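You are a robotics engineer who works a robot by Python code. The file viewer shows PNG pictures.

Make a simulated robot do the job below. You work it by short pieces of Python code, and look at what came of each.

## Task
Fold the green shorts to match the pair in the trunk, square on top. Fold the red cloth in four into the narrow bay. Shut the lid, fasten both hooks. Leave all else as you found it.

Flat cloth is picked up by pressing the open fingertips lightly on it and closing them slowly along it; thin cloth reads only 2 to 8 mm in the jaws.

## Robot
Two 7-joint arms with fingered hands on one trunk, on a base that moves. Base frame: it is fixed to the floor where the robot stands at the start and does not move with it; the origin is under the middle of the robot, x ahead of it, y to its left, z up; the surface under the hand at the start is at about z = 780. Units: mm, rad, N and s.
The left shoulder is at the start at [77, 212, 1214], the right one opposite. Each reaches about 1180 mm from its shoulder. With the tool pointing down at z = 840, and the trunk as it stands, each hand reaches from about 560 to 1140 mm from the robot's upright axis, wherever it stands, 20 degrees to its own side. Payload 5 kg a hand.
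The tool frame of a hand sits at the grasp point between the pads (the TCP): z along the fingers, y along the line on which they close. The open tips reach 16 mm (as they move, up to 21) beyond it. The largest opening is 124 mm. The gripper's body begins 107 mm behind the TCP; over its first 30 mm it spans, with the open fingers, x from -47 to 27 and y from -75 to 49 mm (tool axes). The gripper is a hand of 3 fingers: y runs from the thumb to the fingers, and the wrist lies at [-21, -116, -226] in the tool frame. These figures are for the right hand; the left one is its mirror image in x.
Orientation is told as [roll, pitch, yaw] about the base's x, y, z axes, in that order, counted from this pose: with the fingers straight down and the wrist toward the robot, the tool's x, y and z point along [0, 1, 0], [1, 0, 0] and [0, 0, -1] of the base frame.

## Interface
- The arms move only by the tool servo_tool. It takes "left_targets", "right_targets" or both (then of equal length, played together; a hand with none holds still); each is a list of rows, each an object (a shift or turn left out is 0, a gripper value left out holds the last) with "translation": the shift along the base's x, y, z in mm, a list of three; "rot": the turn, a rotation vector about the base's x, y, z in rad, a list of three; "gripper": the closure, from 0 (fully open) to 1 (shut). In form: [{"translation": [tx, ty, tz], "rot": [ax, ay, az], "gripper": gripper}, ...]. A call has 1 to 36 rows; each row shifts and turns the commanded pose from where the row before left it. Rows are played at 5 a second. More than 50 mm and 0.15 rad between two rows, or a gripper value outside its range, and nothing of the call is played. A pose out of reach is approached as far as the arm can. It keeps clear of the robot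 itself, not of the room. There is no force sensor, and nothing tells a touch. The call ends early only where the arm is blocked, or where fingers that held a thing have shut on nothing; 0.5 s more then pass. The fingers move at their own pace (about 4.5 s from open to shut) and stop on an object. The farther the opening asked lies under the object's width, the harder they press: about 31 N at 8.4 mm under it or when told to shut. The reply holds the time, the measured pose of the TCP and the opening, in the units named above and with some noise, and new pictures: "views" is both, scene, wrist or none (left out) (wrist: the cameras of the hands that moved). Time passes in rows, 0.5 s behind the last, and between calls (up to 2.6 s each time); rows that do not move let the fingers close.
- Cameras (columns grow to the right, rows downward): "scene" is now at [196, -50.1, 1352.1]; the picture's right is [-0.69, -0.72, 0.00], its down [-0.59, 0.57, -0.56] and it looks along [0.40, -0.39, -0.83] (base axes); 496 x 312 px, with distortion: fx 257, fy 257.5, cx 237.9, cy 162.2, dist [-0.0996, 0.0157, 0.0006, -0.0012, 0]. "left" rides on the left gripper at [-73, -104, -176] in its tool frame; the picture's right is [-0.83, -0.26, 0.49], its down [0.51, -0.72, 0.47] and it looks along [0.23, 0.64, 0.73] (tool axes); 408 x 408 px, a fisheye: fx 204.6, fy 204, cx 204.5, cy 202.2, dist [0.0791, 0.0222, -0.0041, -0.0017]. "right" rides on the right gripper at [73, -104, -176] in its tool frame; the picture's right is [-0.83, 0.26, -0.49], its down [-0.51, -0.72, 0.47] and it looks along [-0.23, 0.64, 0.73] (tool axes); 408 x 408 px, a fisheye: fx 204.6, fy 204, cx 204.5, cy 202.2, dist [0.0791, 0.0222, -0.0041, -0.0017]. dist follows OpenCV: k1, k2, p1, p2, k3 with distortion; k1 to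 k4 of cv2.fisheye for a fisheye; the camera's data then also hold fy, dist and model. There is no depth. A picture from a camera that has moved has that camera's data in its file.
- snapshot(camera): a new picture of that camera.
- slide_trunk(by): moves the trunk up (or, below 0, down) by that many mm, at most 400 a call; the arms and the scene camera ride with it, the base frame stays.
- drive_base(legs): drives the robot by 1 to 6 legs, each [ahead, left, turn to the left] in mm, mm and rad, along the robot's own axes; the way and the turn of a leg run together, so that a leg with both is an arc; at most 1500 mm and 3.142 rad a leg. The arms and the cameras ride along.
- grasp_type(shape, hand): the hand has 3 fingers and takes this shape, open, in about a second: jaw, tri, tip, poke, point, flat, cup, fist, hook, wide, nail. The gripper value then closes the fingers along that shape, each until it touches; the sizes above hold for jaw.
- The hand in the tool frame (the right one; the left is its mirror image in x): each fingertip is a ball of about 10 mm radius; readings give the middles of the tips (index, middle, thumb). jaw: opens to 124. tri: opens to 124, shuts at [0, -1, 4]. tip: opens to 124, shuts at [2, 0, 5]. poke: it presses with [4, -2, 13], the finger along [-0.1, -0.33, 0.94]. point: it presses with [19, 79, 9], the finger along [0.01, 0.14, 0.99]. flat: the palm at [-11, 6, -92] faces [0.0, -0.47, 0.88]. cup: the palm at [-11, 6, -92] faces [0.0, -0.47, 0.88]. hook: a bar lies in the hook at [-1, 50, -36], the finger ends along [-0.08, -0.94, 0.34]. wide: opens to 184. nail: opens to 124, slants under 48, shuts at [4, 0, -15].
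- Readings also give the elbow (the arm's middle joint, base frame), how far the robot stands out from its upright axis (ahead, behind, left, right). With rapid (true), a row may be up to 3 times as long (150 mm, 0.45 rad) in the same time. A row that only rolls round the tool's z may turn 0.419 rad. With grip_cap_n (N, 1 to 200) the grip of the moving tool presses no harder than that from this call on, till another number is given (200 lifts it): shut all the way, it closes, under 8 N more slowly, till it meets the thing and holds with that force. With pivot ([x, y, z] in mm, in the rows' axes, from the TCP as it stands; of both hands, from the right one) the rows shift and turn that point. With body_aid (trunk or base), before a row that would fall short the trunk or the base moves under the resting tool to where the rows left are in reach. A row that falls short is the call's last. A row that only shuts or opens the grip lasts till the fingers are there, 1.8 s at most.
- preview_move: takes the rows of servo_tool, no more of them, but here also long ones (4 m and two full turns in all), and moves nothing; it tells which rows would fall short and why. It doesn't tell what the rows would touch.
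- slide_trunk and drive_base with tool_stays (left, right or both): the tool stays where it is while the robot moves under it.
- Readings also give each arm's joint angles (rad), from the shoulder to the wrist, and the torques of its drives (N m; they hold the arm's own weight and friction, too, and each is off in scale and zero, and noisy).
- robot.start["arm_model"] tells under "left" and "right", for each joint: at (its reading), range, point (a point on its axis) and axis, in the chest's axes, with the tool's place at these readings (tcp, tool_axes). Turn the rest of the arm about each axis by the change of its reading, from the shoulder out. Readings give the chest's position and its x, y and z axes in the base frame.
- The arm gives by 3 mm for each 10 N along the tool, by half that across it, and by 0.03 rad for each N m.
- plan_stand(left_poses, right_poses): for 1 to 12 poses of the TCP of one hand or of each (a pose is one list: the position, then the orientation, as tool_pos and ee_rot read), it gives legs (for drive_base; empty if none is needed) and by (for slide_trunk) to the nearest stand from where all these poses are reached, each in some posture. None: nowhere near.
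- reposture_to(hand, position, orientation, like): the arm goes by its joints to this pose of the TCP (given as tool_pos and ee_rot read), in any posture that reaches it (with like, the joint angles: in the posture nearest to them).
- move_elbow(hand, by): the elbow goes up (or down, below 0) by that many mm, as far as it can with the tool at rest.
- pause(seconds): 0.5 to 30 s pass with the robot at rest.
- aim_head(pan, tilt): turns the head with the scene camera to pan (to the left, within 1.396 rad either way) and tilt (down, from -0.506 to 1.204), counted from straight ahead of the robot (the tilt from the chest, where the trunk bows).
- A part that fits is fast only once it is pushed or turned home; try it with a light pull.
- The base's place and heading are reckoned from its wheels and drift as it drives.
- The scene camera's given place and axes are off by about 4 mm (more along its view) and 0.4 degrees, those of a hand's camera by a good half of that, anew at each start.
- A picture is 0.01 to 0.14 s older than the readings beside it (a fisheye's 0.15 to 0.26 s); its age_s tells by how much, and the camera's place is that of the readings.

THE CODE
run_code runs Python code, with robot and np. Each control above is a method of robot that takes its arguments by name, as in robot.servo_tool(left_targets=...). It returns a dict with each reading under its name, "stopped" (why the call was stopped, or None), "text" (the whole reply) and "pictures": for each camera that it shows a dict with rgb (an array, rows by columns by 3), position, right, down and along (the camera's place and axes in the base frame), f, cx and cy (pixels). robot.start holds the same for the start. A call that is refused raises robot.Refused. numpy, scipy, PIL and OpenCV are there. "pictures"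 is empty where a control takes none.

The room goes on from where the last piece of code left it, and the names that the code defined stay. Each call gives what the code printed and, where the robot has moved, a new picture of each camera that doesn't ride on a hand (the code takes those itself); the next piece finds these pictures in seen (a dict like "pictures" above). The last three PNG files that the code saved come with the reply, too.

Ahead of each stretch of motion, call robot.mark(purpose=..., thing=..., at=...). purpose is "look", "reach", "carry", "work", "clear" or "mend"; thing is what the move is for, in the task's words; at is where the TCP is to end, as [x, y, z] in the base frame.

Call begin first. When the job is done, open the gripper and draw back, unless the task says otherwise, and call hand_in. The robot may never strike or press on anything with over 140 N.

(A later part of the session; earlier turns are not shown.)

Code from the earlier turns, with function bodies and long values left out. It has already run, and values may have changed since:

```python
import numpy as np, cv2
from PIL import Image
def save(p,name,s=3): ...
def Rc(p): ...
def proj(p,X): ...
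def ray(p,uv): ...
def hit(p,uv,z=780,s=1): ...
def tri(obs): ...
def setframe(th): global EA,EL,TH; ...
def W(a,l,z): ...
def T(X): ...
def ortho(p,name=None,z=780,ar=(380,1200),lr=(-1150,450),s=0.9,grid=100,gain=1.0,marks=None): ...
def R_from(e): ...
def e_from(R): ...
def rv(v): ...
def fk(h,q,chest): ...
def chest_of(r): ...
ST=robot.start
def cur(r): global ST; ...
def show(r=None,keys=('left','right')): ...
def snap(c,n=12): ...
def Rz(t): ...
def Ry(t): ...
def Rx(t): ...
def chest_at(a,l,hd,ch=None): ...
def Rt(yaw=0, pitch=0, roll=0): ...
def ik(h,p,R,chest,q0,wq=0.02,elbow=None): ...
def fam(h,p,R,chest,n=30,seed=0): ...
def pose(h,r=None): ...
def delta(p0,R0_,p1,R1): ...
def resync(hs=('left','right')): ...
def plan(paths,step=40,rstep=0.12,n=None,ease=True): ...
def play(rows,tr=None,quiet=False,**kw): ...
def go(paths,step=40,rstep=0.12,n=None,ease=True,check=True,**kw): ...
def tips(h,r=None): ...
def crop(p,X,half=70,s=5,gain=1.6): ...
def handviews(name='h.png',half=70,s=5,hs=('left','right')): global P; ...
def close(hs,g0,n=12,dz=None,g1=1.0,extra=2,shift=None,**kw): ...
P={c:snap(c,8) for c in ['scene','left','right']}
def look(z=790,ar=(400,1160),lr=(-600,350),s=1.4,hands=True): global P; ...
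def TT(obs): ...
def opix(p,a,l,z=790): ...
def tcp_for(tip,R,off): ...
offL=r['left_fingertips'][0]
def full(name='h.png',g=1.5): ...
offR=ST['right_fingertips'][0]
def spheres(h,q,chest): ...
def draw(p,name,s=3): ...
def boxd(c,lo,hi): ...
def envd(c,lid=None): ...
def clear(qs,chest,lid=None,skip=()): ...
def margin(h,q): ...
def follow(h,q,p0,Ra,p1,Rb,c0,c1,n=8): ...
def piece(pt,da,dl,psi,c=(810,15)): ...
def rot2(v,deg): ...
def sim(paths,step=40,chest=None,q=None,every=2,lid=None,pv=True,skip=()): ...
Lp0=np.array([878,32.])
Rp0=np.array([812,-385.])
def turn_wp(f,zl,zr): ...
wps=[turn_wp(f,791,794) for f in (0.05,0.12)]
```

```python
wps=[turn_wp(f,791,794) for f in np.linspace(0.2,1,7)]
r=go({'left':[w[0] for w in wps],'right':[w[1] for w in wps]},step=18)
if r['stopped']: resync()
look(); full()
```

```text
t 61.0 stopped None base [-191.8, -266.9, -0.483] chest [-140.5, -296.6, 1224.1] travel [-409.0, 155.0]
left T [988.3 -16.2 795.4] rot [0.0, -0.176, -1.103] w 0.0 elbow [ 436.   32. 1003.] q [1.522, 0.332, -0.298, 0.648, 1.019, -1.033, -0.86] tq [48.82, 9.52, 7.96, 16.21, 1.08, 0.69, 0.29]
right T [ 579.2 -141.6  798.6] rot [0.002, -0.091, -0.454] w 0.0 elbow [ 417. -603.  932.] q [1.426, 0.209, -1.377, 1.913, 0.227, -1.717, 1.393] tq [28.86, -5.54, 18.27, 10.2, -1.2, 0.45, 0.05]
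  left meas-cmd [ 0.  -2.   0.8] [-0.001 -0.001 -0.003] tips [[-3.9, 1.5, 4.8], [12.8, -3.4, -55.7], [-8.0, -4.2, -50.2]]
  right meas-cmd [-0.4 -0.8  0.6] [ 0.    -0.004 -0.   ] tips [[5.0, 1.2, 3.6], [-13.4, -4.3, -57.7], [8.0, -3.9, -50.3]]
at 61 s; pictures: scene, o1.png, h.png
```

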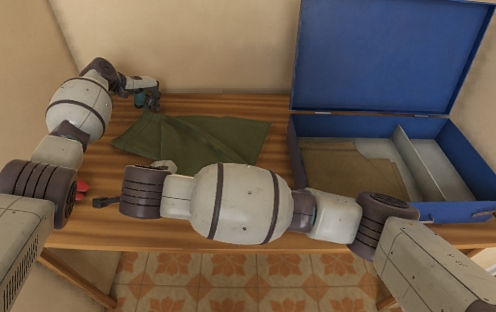

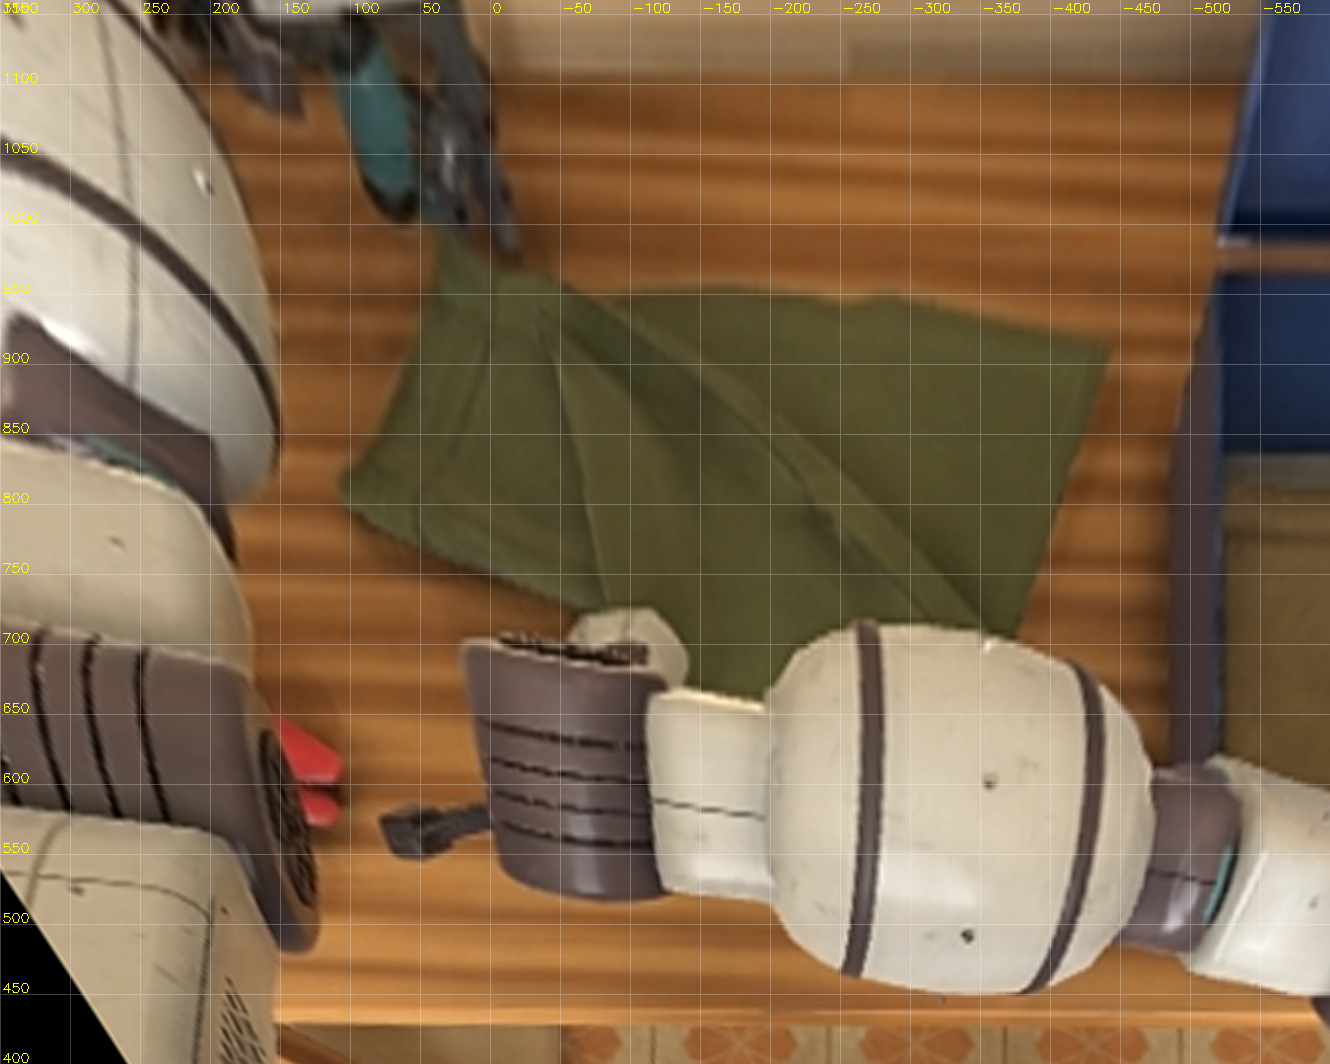

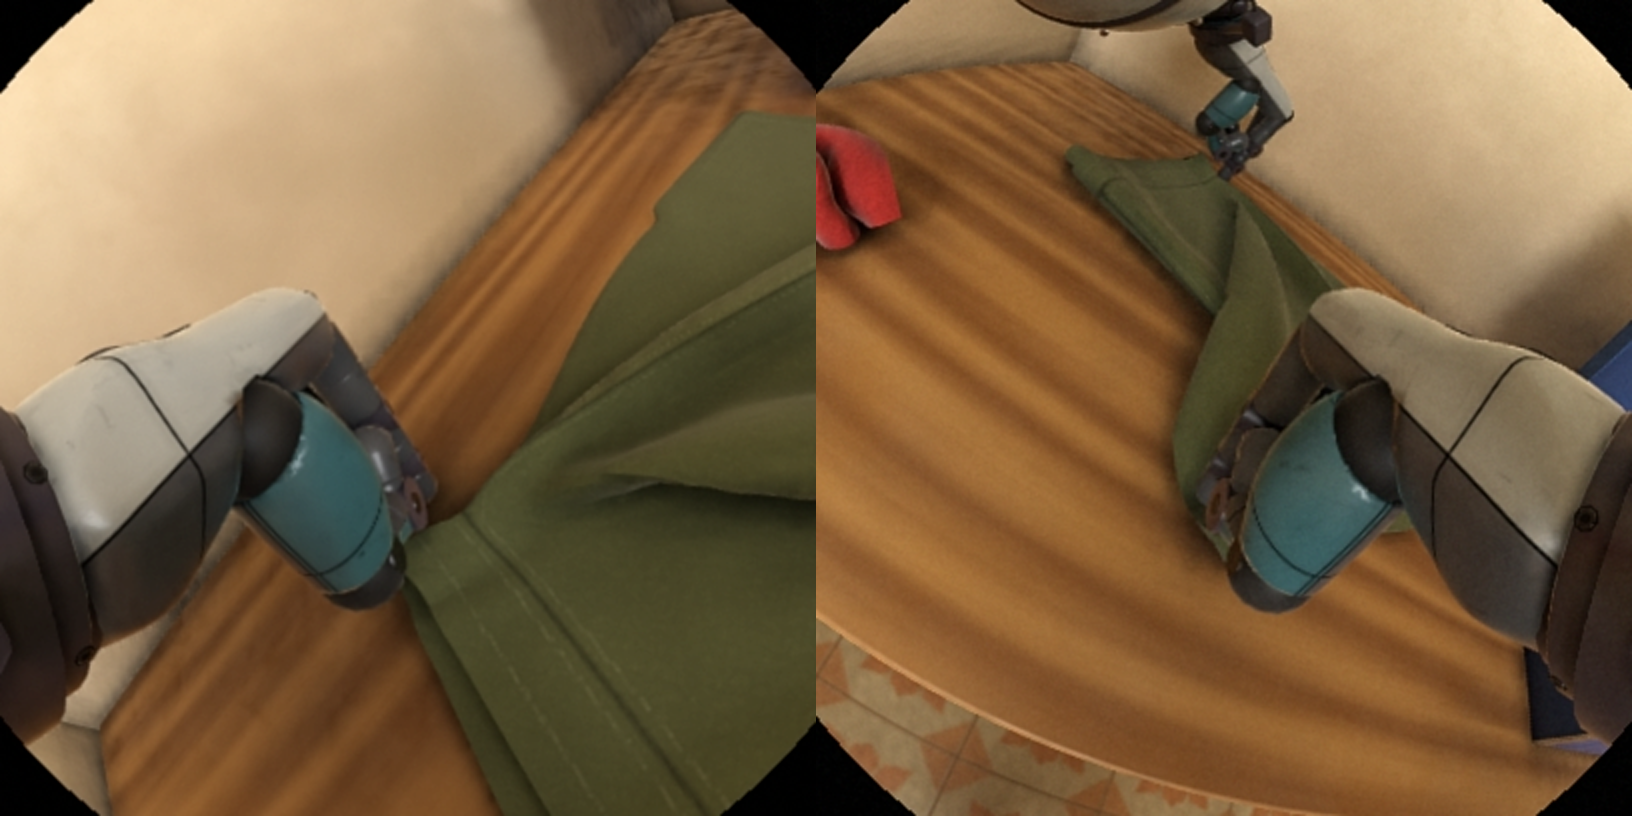

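```python
robot.mark(purpose='mend',thing='green shorts',at=list(W(600,-385,900)))
paths={'left':[(W(975,-16,840),Rt(-33,10),None),(W(880,10,900),Rt(-20,10),None)],'right':[(W(579,-150,850),Rt(3,5),None),(W(600,-370,900),Rt(5,5),None)]}
qs=sim(paths,pv=False)
r=go(paths,step=35)
look(); full()
```

```text
1  l [977 -16 837] e0 m(0.78, 2) el[421  52 991] r [ 579 -148  847] e0 m(0.22, 6) el[ 423 -602  941] [(84, 'hd-back'), (24, 'el-tf'), (54, 'el-hd')]
3  l [957 -15 864] e0 m(0.82, 2) el[402  71 973] r [ 580 -175  871] e0 m(0.2, 6) el[ 424 -625  949] [(103, 'hd-back'), (28, 'el-tf'), (113, 'el-hd')]
5  l [933 -10 884] e0 m(0.84, 6) el[381  88 957] r [ 585 -226  888] e0 m(0.21, 6) el[ 411 -670  948] [(115, 'el-table'), (38, 'el-tf'), (186, 'ua-hd')]
7  l [905   0 897] e0 m(0.79, 6) el[358 103 940] r [ 592 -300  898] e0 m(0.23, 6) el[ 370 -725  927] [(108, 'el-table'), (66, 'el-tf'), (271, 'fa-hd')]
9  l [880  10 900] e0 m(0.77, 6) el[338 116 927] r [ 600 -370  900] e0 m(0.27, 6) el[ 319 -760  898] [(107, 'el-table'), (77, 'fa-tf'), (335, 'hd-hd')]
t 64.0 stopped None base [-191.8, -266.9, -0.483] chest [-140.5, -296.7, 1223.4] travel [-409.0, 155.0]
left T [879.4   8.  900.8] rot [0.004, -0.176, -0.84] w 0.0 elbow [338. 119. 928.] q [1.246, 0.529, -0.253, 1.417, 0.791, -1.234, -0.192] tq [41.08, 14.69, 12.75, 14.29, 0.3, 1.01, 0.19]
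right T [ 599.4 -371.4  899.9] rot [0.002, -0.091, -0.403] w 0.0 elbow [ 360. -820. 1002.] q [1.463, 0.698, -1.14, 2.246, 0.499, -1.613, 1.194] tq [30.07, 5.19, 19.86, 6.85, -1.51, 0.36, 0.16]
  left meas-cmd [-0.6 -2.   0.8] [ 0.002 -0.004 -0.002] tips [[-3.9, 1.5, 4.8], [12.8, -3.4, -55.7], [-8.0, -4.2, -50.2]]
  right meas-cmd [-0.6 -1.4 -0.1] [ 0.    -0.004 -0.001] tips [[5.0, 1.2, 3.6], [-13.4, -4.3, -57.7], [7.7, -5.1, -50.3]]
at 64 s; pictures: scene, o1.png, h.png
```

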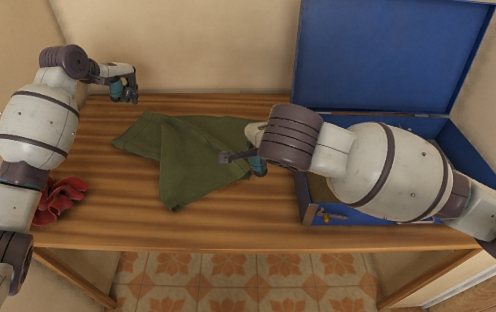

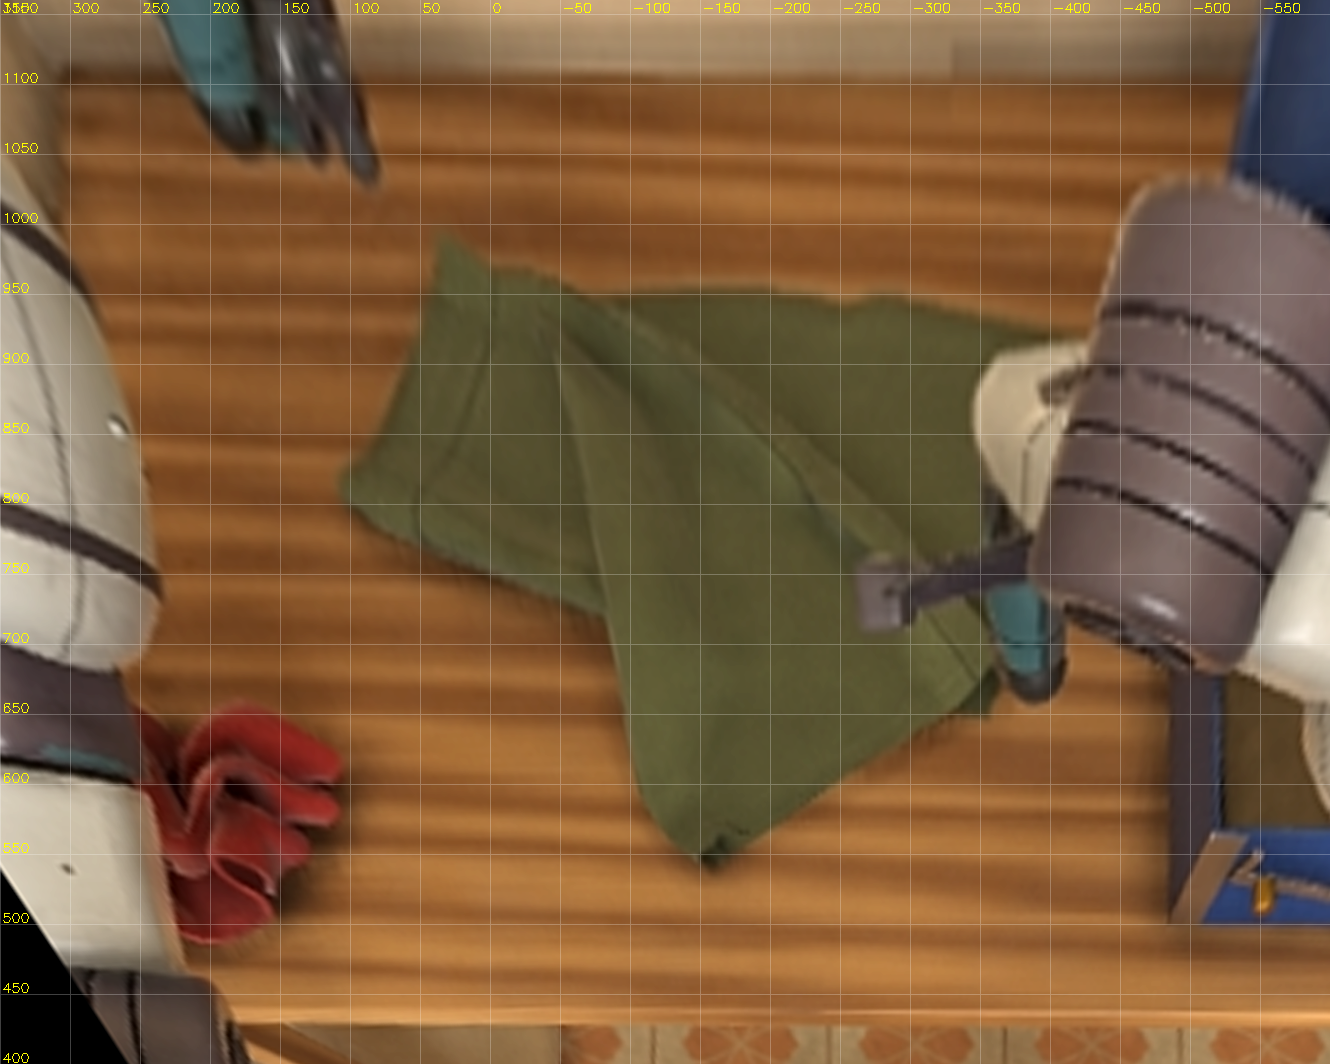

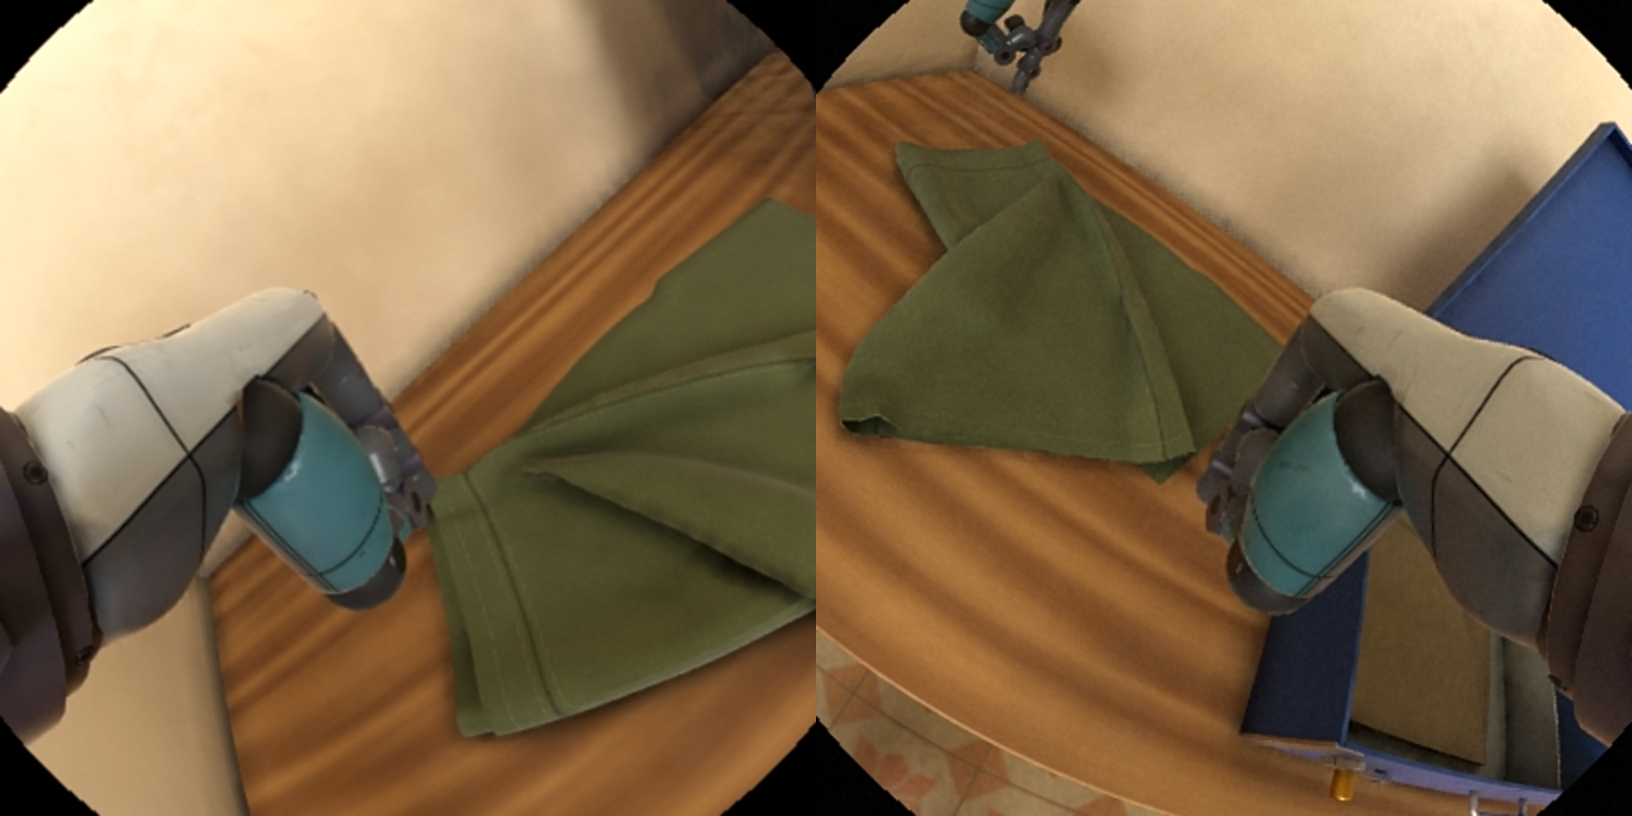

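```python
a=ortho(P['right'],None,z=792,ar=(520,980),lr=(-470,-60),s=2,grid=20,gain=1.8,marks=[(679,-322),(912,-420)]); Image.fromarray(a).save('o2.png')
```

```text
at 64 s; pictures: o2.png
```

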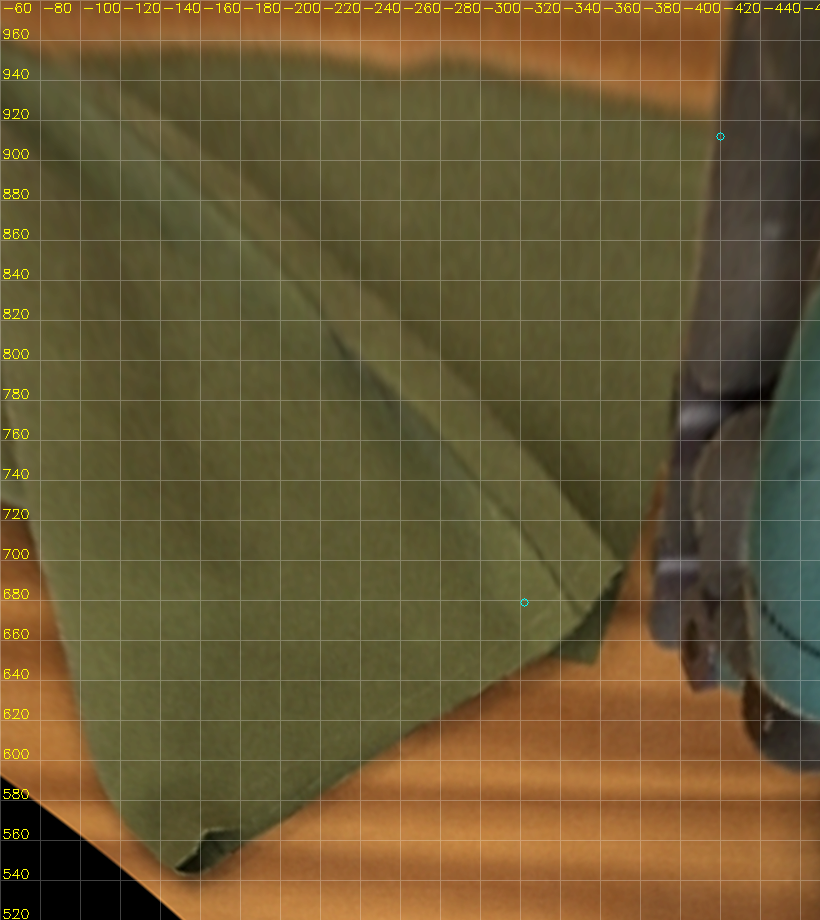

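```python
def arc(f):
    c=np.array([950,-15.]); v0=np.array([680,-324.])-c; v1=np.array([905,-413.])-c
    a0,a1=np.arctan2(v0[1],v0[0]),np.arctan2(v1[1],v1[0]); rr=np.linalg.norm(v0)*(1-f)+np.linalg.norm(v1)*f; an=a0+(a1-a0)*f
    return c+rr*np.array([np.cos(an),np.sin(an)])
def rp(f,z):
    R=Rt(5-12*f,8); return (tcp_for((*arc(f),z),R,offR),R,None)
robot.mark(purpose='mend',thing='green shorts',at=list(rp(1,797)[0]))
r=go({'right':[rp(0,835),rp(0,796.5)]},step=25)
r=go({'right':[rp(0.14,796.5),rp(0.28,796.5)]},step=14)
look(); full()
```

```text
t 65.8 stopped None base [-191.8, -266.9, -0.483] chest [-140.6, -296.4, 1224.2] travel [-409.0, 155.0]
right T [ 676.3 -329.4  800.5] rot [-0.003, -0.138, -0.401] w 0.0 elbow [ 368. -771.  961.] q [1.4, 0.579, -1.229, 1.972, 0.311, -1.405, 1.178] tq [30.84, 4.03, 20.22, 8.15, -1.13, 0.52, 0.03]
  right meas-cmd [-1.1 -0.9  0.2] [-0.002  0.003  0.   ] tips [[5.0, 1.2, 3.6], [-13.4, -4.3, -57.7], [7.7, -5.1, -50.3]]
t 67.4 stopped None base [-191.8, -266.9, -0.483] chest [-140.4, -296.6, 1223.7] travel [-409.0, 155.0]
right T [ 733.5 -368.7  800.9] rot [-0.002, -0.141, -0.457] w 0.0 elbow [ 372. -779.  973.] q [1.426, 0.599, -1.194, 1.859, 0.349, -1.333, 1.145] tq [32.08, 6.31, 19.87, 7.11, -1.62, 0.26, 0.04]
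  right meas-cmd [-1.1 -1.5  0.6] [-0.002 -0.     0.003] tips [[3.7, 0.7, 4.3], [-13.4, -4.3, -57.7], [8.3, -3.5, -50.7]]
at 67 s; pictures: scene, o1.png, h.png
```

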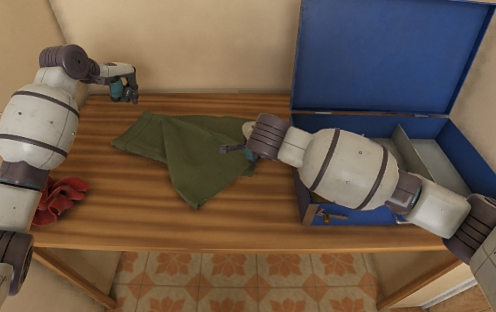

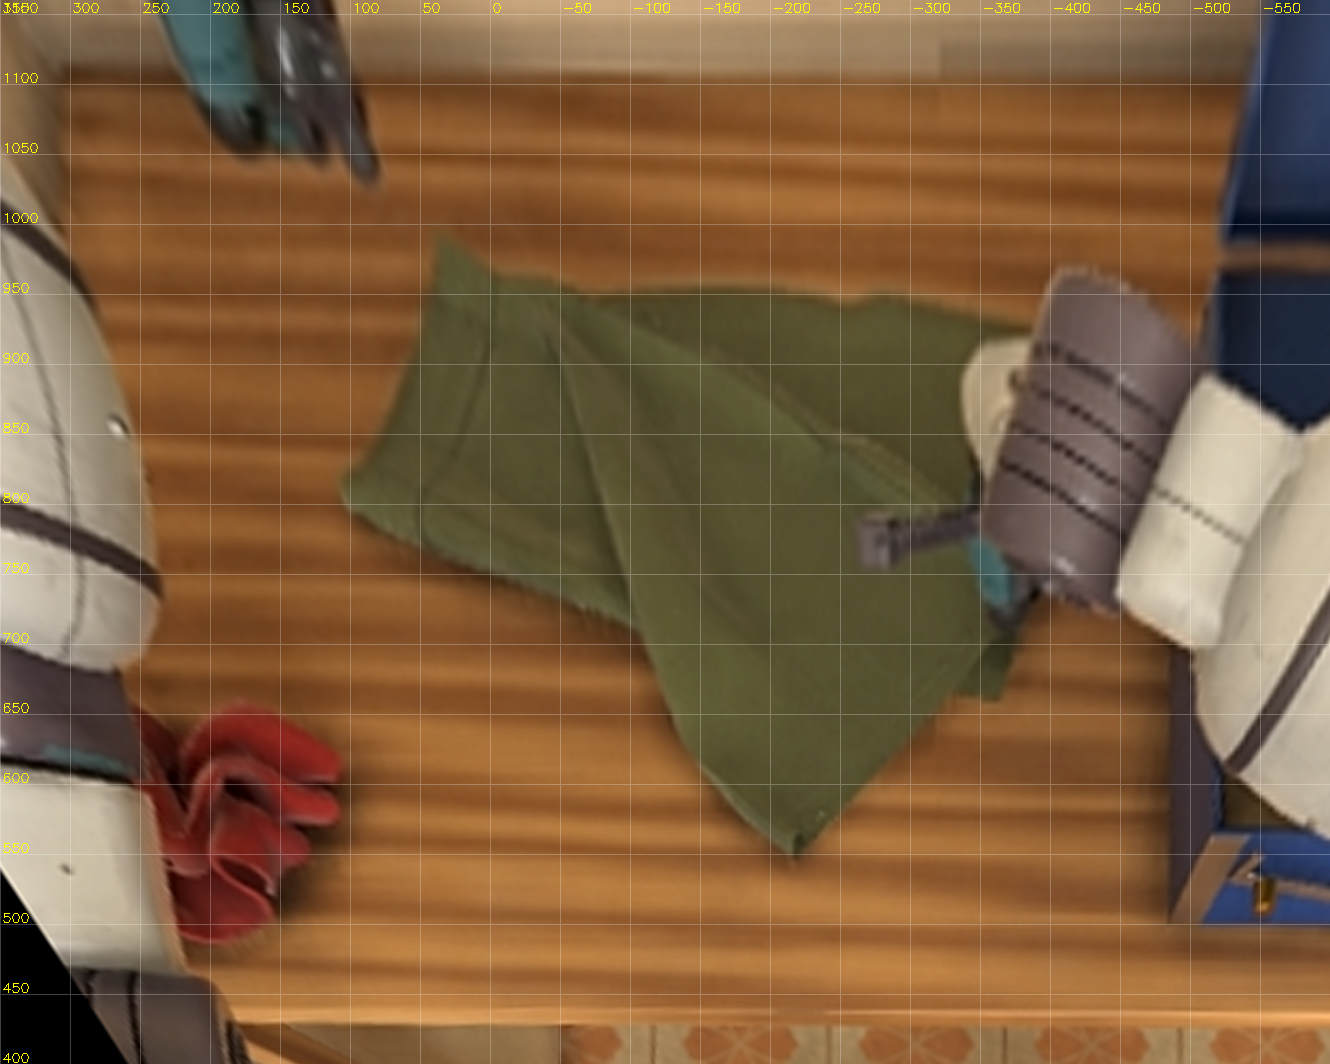

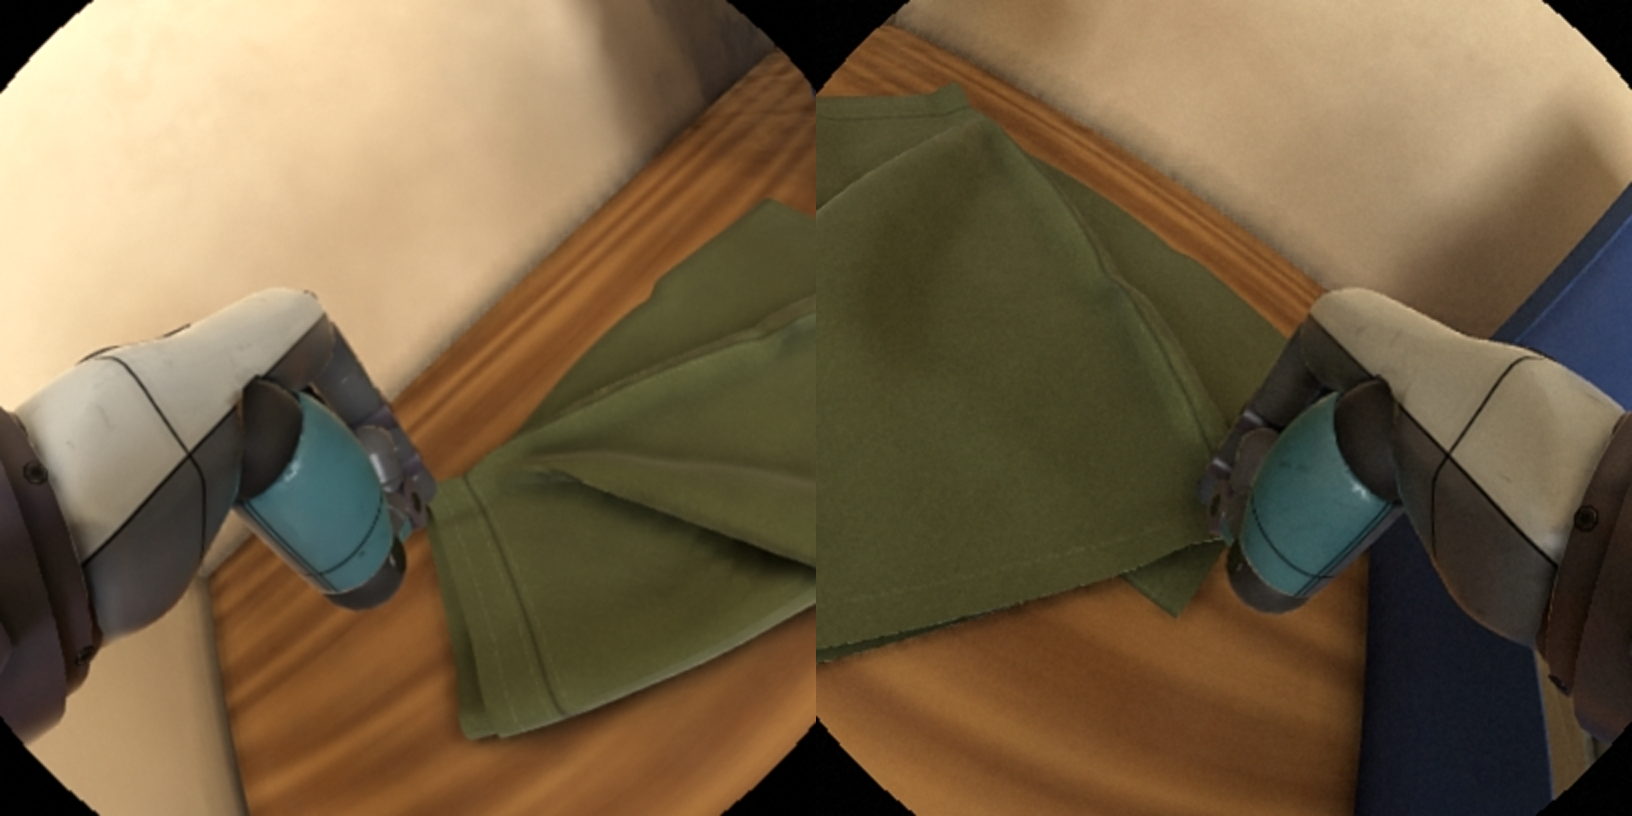

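```python
r=go({'right':[rp(0.5,796.7),rp(0.75,796.8)]},step=16)
look(); full()
```

```text
t 69.7 stopped None base [-191.8, -266.9, -0.483] chest [-140.4, -296.6, 1223.6] travel [-409.0, 155.0]
right T [ 840.6 -409.   801.2] rot [0.004, -0.14, -0.558] w 0.0 elbow [ 400. -753.  989.] q [1.494, 0.534, -1.155, 1.573, 0.401, -1.23, 1.08] tq [39.06, 4.89, 20.71, 7.39, -1.46, 0.53, 0.04]
  right meas-cmd [-1.  -0.9  0.6] [ 0.003 -0.002  0.001] tips [[3.7, 0.7, 4.3], [-13.4, -4.3, -57.7], [8.3, -3.5, -50.7]]
at 70 s; pictures: scene, o1.png, h.png
```

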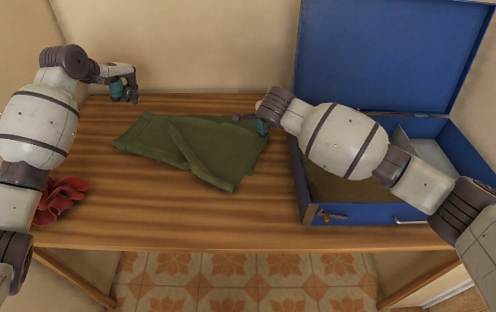

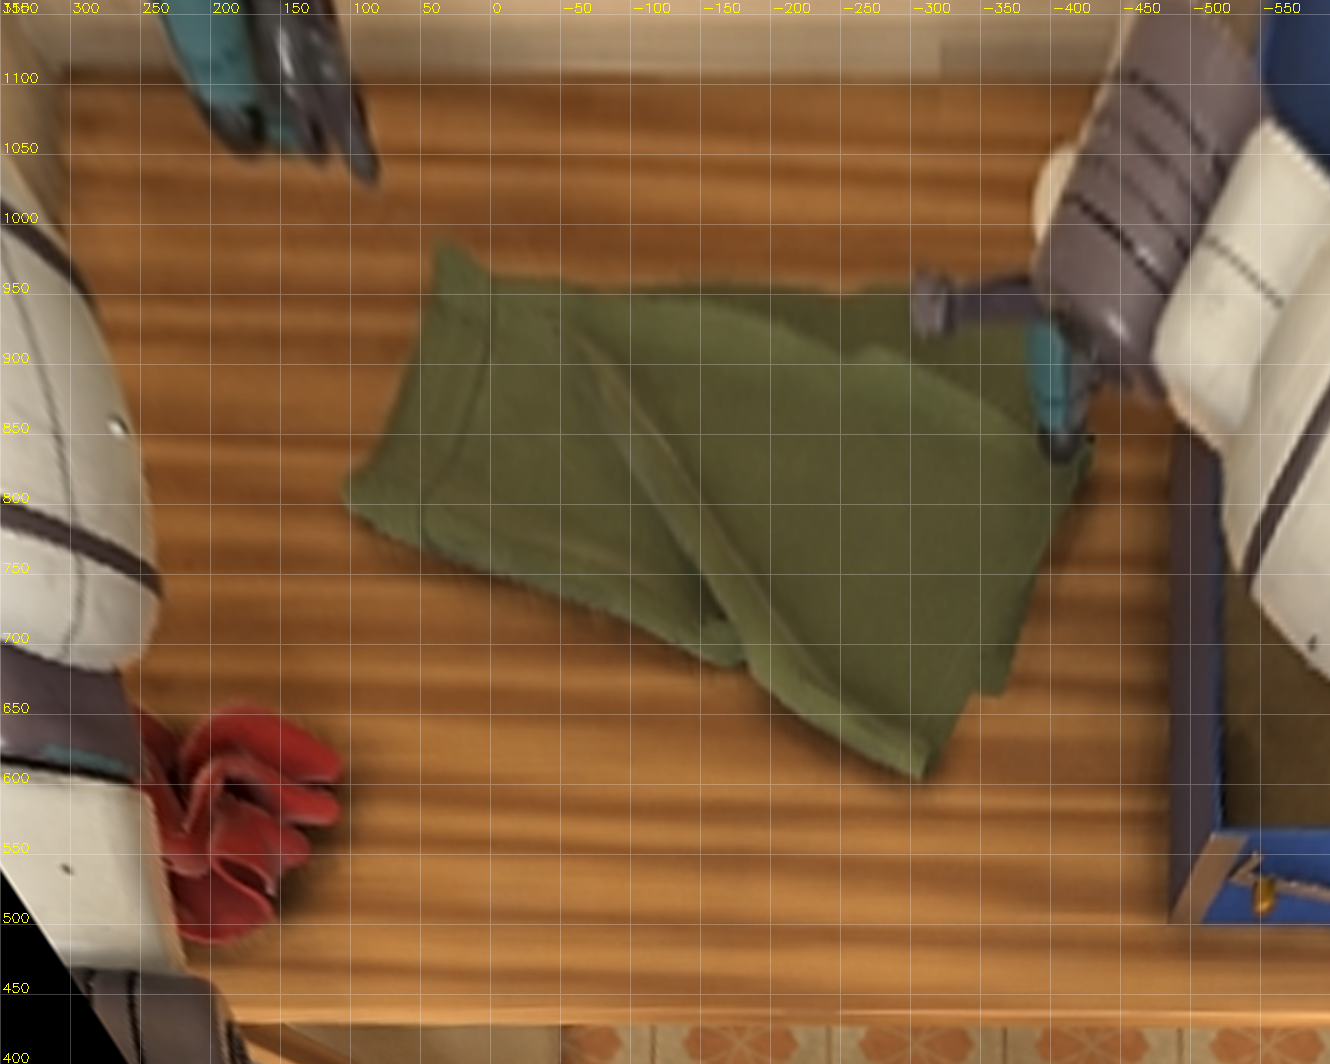

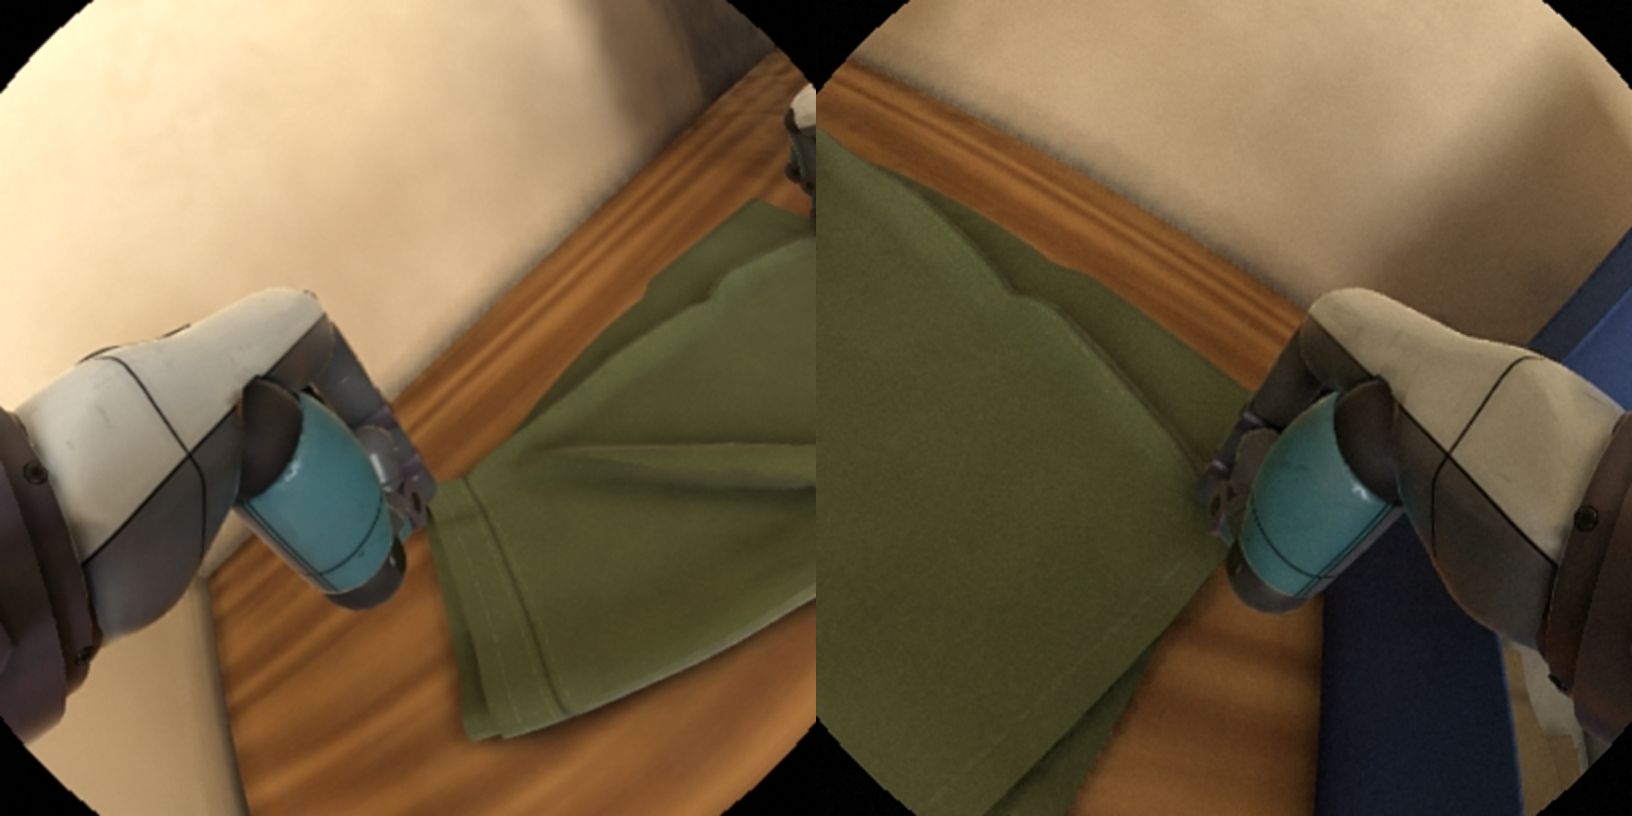

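```python
c=T(hit(P['left'],(757,198),788,2)); print('lower corner',c.round(), 'before',T(hit(P['left'],(769,198),788,2)).round())
R=Rt(-7,8)
r=go({'right':[(tcp_for((885,-414,796.3),R,offR),R,None),(tcp_for((922,-418,796.3),R,offR),R,None)]},step=14)
R=Rt(0,5)
r=go({'right':[(tcp_for((918,-414,835),R,offR),R,None),(W(880,-360,900),R,None)]},step=30)
look(); full()
```

```text
lower corner [ 917. -446.  788.] before [ 905. -449.  788.]
t 71.4 stopped None base [-191.8, -266.9, -0.483] chest [-140.3, -296.6, 1223.5] travel [-409.0, 155.0]
right T [ 917.3 -422.9  800.8] rot [-0.002, -0.14, -0.609] w 0.0 elbow [ 430. -710. 1003.] q [1.555, 0.436, -1.14, 1.314, 0.422, -1.148, 1.014] tq [41.46, 4.7, 19.64, 7.15, -1.42, 0.72, 0.21]
  right meas-cmd [-1.2 -1.   0.7] [-0.002  0.001  0.002] tips [[3.6, 2.4, 4.3], [-13.4, -4.3, -57.7], [8.3, -3.5, -50.7]]
t 72.9 stopped None base [-191.8, -266.9, -0.483] chest [-140.3, -296.7, 1224.1] travel [-409.0, 155.0]
right T [ 879.1 -360.5  899.7] rot [-0.002, -0.093, -0.49] w 0.0 elbow [ 450. -705. 1042.] q [1.651, 0.426, -1.126, 1.461, 0.565, -1.309, 0.932] tq [42.74, 1.37, 21.72, 7.08, -1.17, 0.67, 0.02]
  right meas-cmd [-0.9 -0.5 -0.3] [-0.004 -0.004 -0.001] tips [[3.6, 1.0, 3.9], [-13.4, -4.3, -57.7], [8.3, -3.5, -50.7]]
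at 73 s; pictures: scene, o1.png, h.png
```

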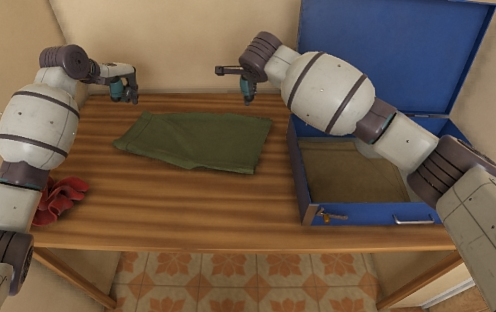

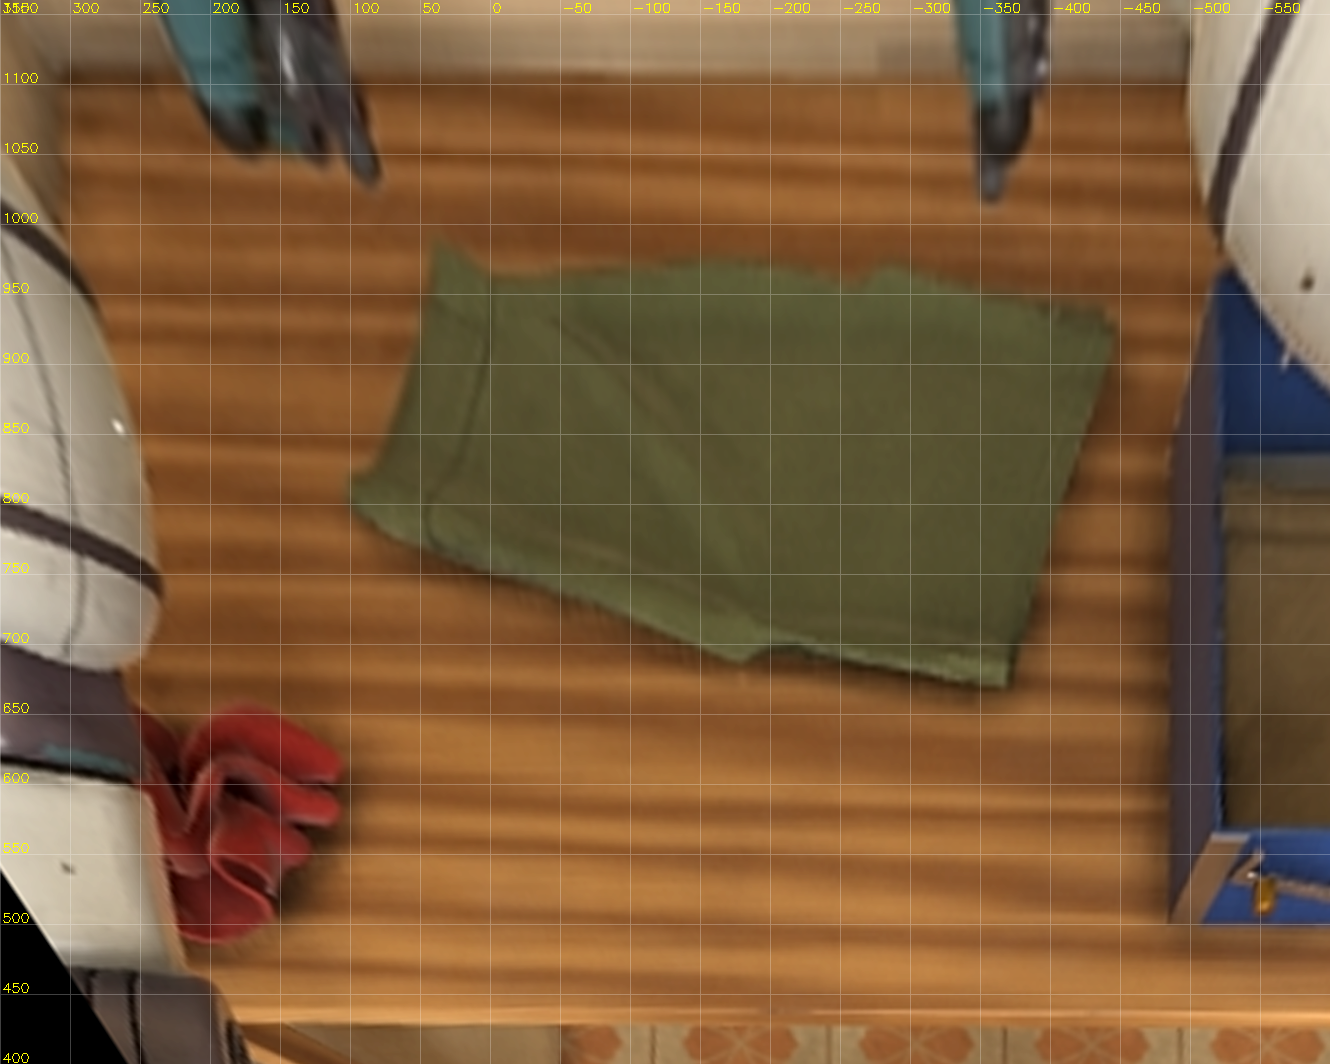

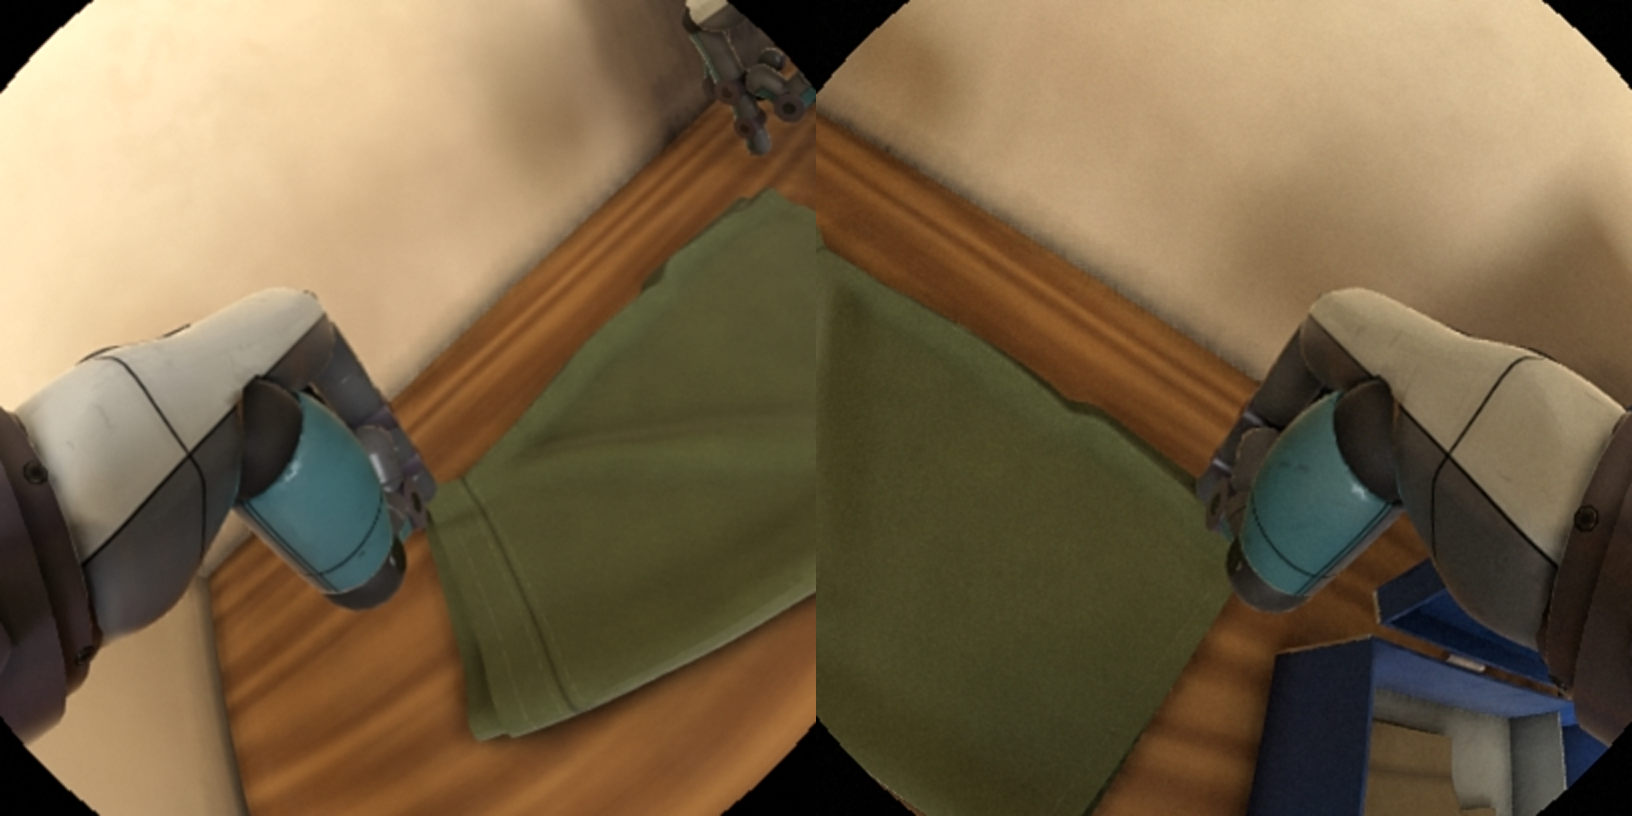

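```python
PL=np.array([728,-174.]); PR=np.array([922,-234.])
c0=chest_of(ST)
for stand in [(-44,-326,0),(-10,-326,0),(0,-400,10),(-44,-450,10),(0,-480,15),(30,-400,15)]:
  for yl,yr,rl in [(70,70,0),(60,62,-5)]:
    c1=chest_at(*stand); qs={}; info=[]
    for h,p,R in [('left',W(*PL,800),Rt(yl,0,rl)),('right',W(*PR,800),Rt(yr,0,0))]:
        q,e,pts=follow(h,np.array(ST[h+'_joint angles']),*pose(h),p,R,c0,c1,6); qs[h]=q; info.append((round(e),q.round(1),T(pts[3]).round()))
    print(stand,yl,yr,rl,list(clear(qs,c1).values()));print('     ',info)
```

```text
(-44, -326, 0) 70 70 0 [(32, 'fa-table'), (38, 'fa-lid'), (22, 'hd-hd')]
      [(0, array([ 1. , -0.2, -0.1,  1.6, -0.8, -1.9,  1.1]), array([ 283., -213.,  816.])), (0, array([ 1.8,  0. , -1.3,  0.5,  1.7, -1. , -0.9]), array([ 497., -516., 1091.]))]
(-44, -326, 0) 60 62 -5 [(26, 'fa-table'), (42, 'fa-lid'), (47, 'hd-hd')]
      [(0, array([ 1. , -0. , -0.3,  1.7, -0.5, -1.9,  1.1]), array([ 271., -140.,  797.])), (0, array([ 1.8,  0.1, -1.3,  0.7,  1.6, -0.9, -0.7]), array([ 494., -545., 1080.]))]
(-10, -326, 0) 70 70 0 [(22, 'fa-table'), (21, 'fa-lid'), (22, 'hd-hd')]
      [(0, array([ 0.9, -0.2, -0.1,  1.7, -0.8, -1.9,  1. ]), array([ 290., -219.,  802.])), (0, array([ 1.7,  0.1, -1.3,  0.8,  1.6, -1. , -0.8]), array([ 523., -575., 1068.]))]
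(-10, -326, 0) 60 62 -5 [(15, 'fa-table'), (29, 'fa-lid'), (47, 'hd-hd')]
      [(0, array([ 0.9, -0. , -0.3,  1.8, -0.6, -1.9,  1.1]), array([ 278., -146.,  783.])), (0, array([ 1.7,  0.2, -1.3,  0.9,  1.5, -0.9, -0.5]), array([ 519., -591., 1059.]))]
(0, -400, 10) 70 70 0 [(25, 'fa-table'), (0, 'fa-lid'), (22, 'hd-hd')]
      [(0, array([ 1. , -0.1, -0.3,  1.7, -0.6, -2. ,  1.1]), array([ 292., -194.,  806.])), (0, array([ 1.7,  0.3, -1.2,  1. ,  1.5, -1. , -0.6]), array([ 564., -635., 1055.]))]
(0, -400, 10) 60 62 -5 [(28, 'fa-table'), (10, 'fa-lid'), (47, 'hd-hd')]
      [(0, array([ 1. ,  0.1, -0.5,  1.8, -0.3, -1.9,  1.2]), array([ 280., -103.,  805.])), (0, array([ 1.7,  0.3, -1.2,  1. ,  1.3, -0.9, -0.3]), array([ 560., -645., 1047.]))]
(-44, -450, 10) 70 70 0 [(39, 'fa-table'), (21, 'fa-lid'), (22, 'hd-hd')]
      [(0, array([ 1.1, -0.1, -0.3,  1.6, -0.6, -1.9,  1.1]), array([ 277., -220.,  825.])), (0, array([ 1.8,  0.1, -1.3,  0.6,  1.7, -0.9, -0.8]), array([ 527., -577., 1088.]))]
(-44, -450, 10) 60 62 -5 [(46, 'fa-table'), (26, 'fa-lid'), (47, 'hd-hd')]
      [(0, array([ 1.1,  0.1, -0.4,  1.7, -0.3, -1.8,  1.2]), array([ 258., -132.,  824.])), (0, array([ 1.8,  0.1, -1.3,  0.7,  1.5, -0.9, -0.5]), array([ 527., -600., 1079.]))]
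(0, -480, 15) 70 70 0 [(35, 'fa-table'), (-9, 'fa-lid'), (22, 'hd-hd')]
      [(0, array([ 1. ,  0. , -0.4,  1.7, -0.4, -2. ,  1.1]), array([ 286., -189.,  820.])), (0, array([ 1.7,  0.3, -1.2,  0.9,  1.5, -0.9, -0.5]), array([ 584., -656., 1059.]))]
(0, -480, 15) 60 62 -5 [(48, 'fa-table'), (1, 'fa-lid'), (47, 'hd-hd')]
      [(0, array([ 1.1,  0.2, -0.6,  1.8, -0.1, -1.9,  1.2]), array([ 265., -104.,  830.])), (0, array([ 1.7,  0.3, -1.2,  1. ,  1.3, -0.9, -0.3]), array([ 581., -666., 1051.]))]
(30, -400, 15) 70 70 0 [(23, 'fa-table'), (-17, 'fa-lid'), (22, 'hd-hd')]
      [(0, array([ 1. , -0.1, -0.5,  1.7, -0.6, -2. ,  1.1]), array([ 298., -177.,  803.])), (0, array([ 1.7,  0.5, -1.2,  1.2,  1.4, -0.9, -0.4]), array([ 600., -673., 1046.]))]
(30, -400, 15) 60 62 -5 [(33, 'fa-table'), (-6, 'fa-lid'), (47, 'hd-hd')]
      [(0, array([ 1. ,  0.1, -0.7,  1.8, -0.2, -2. ,  1.3]), array([293., -64., 815.])), (0, array([ 1.6,  0.5, -1.2,  1.3,  1.3, -0.9, -0.2]), array([ 596., -681., 1039.]))]
at 73 s; pictures: none, as the robot has not moved
```

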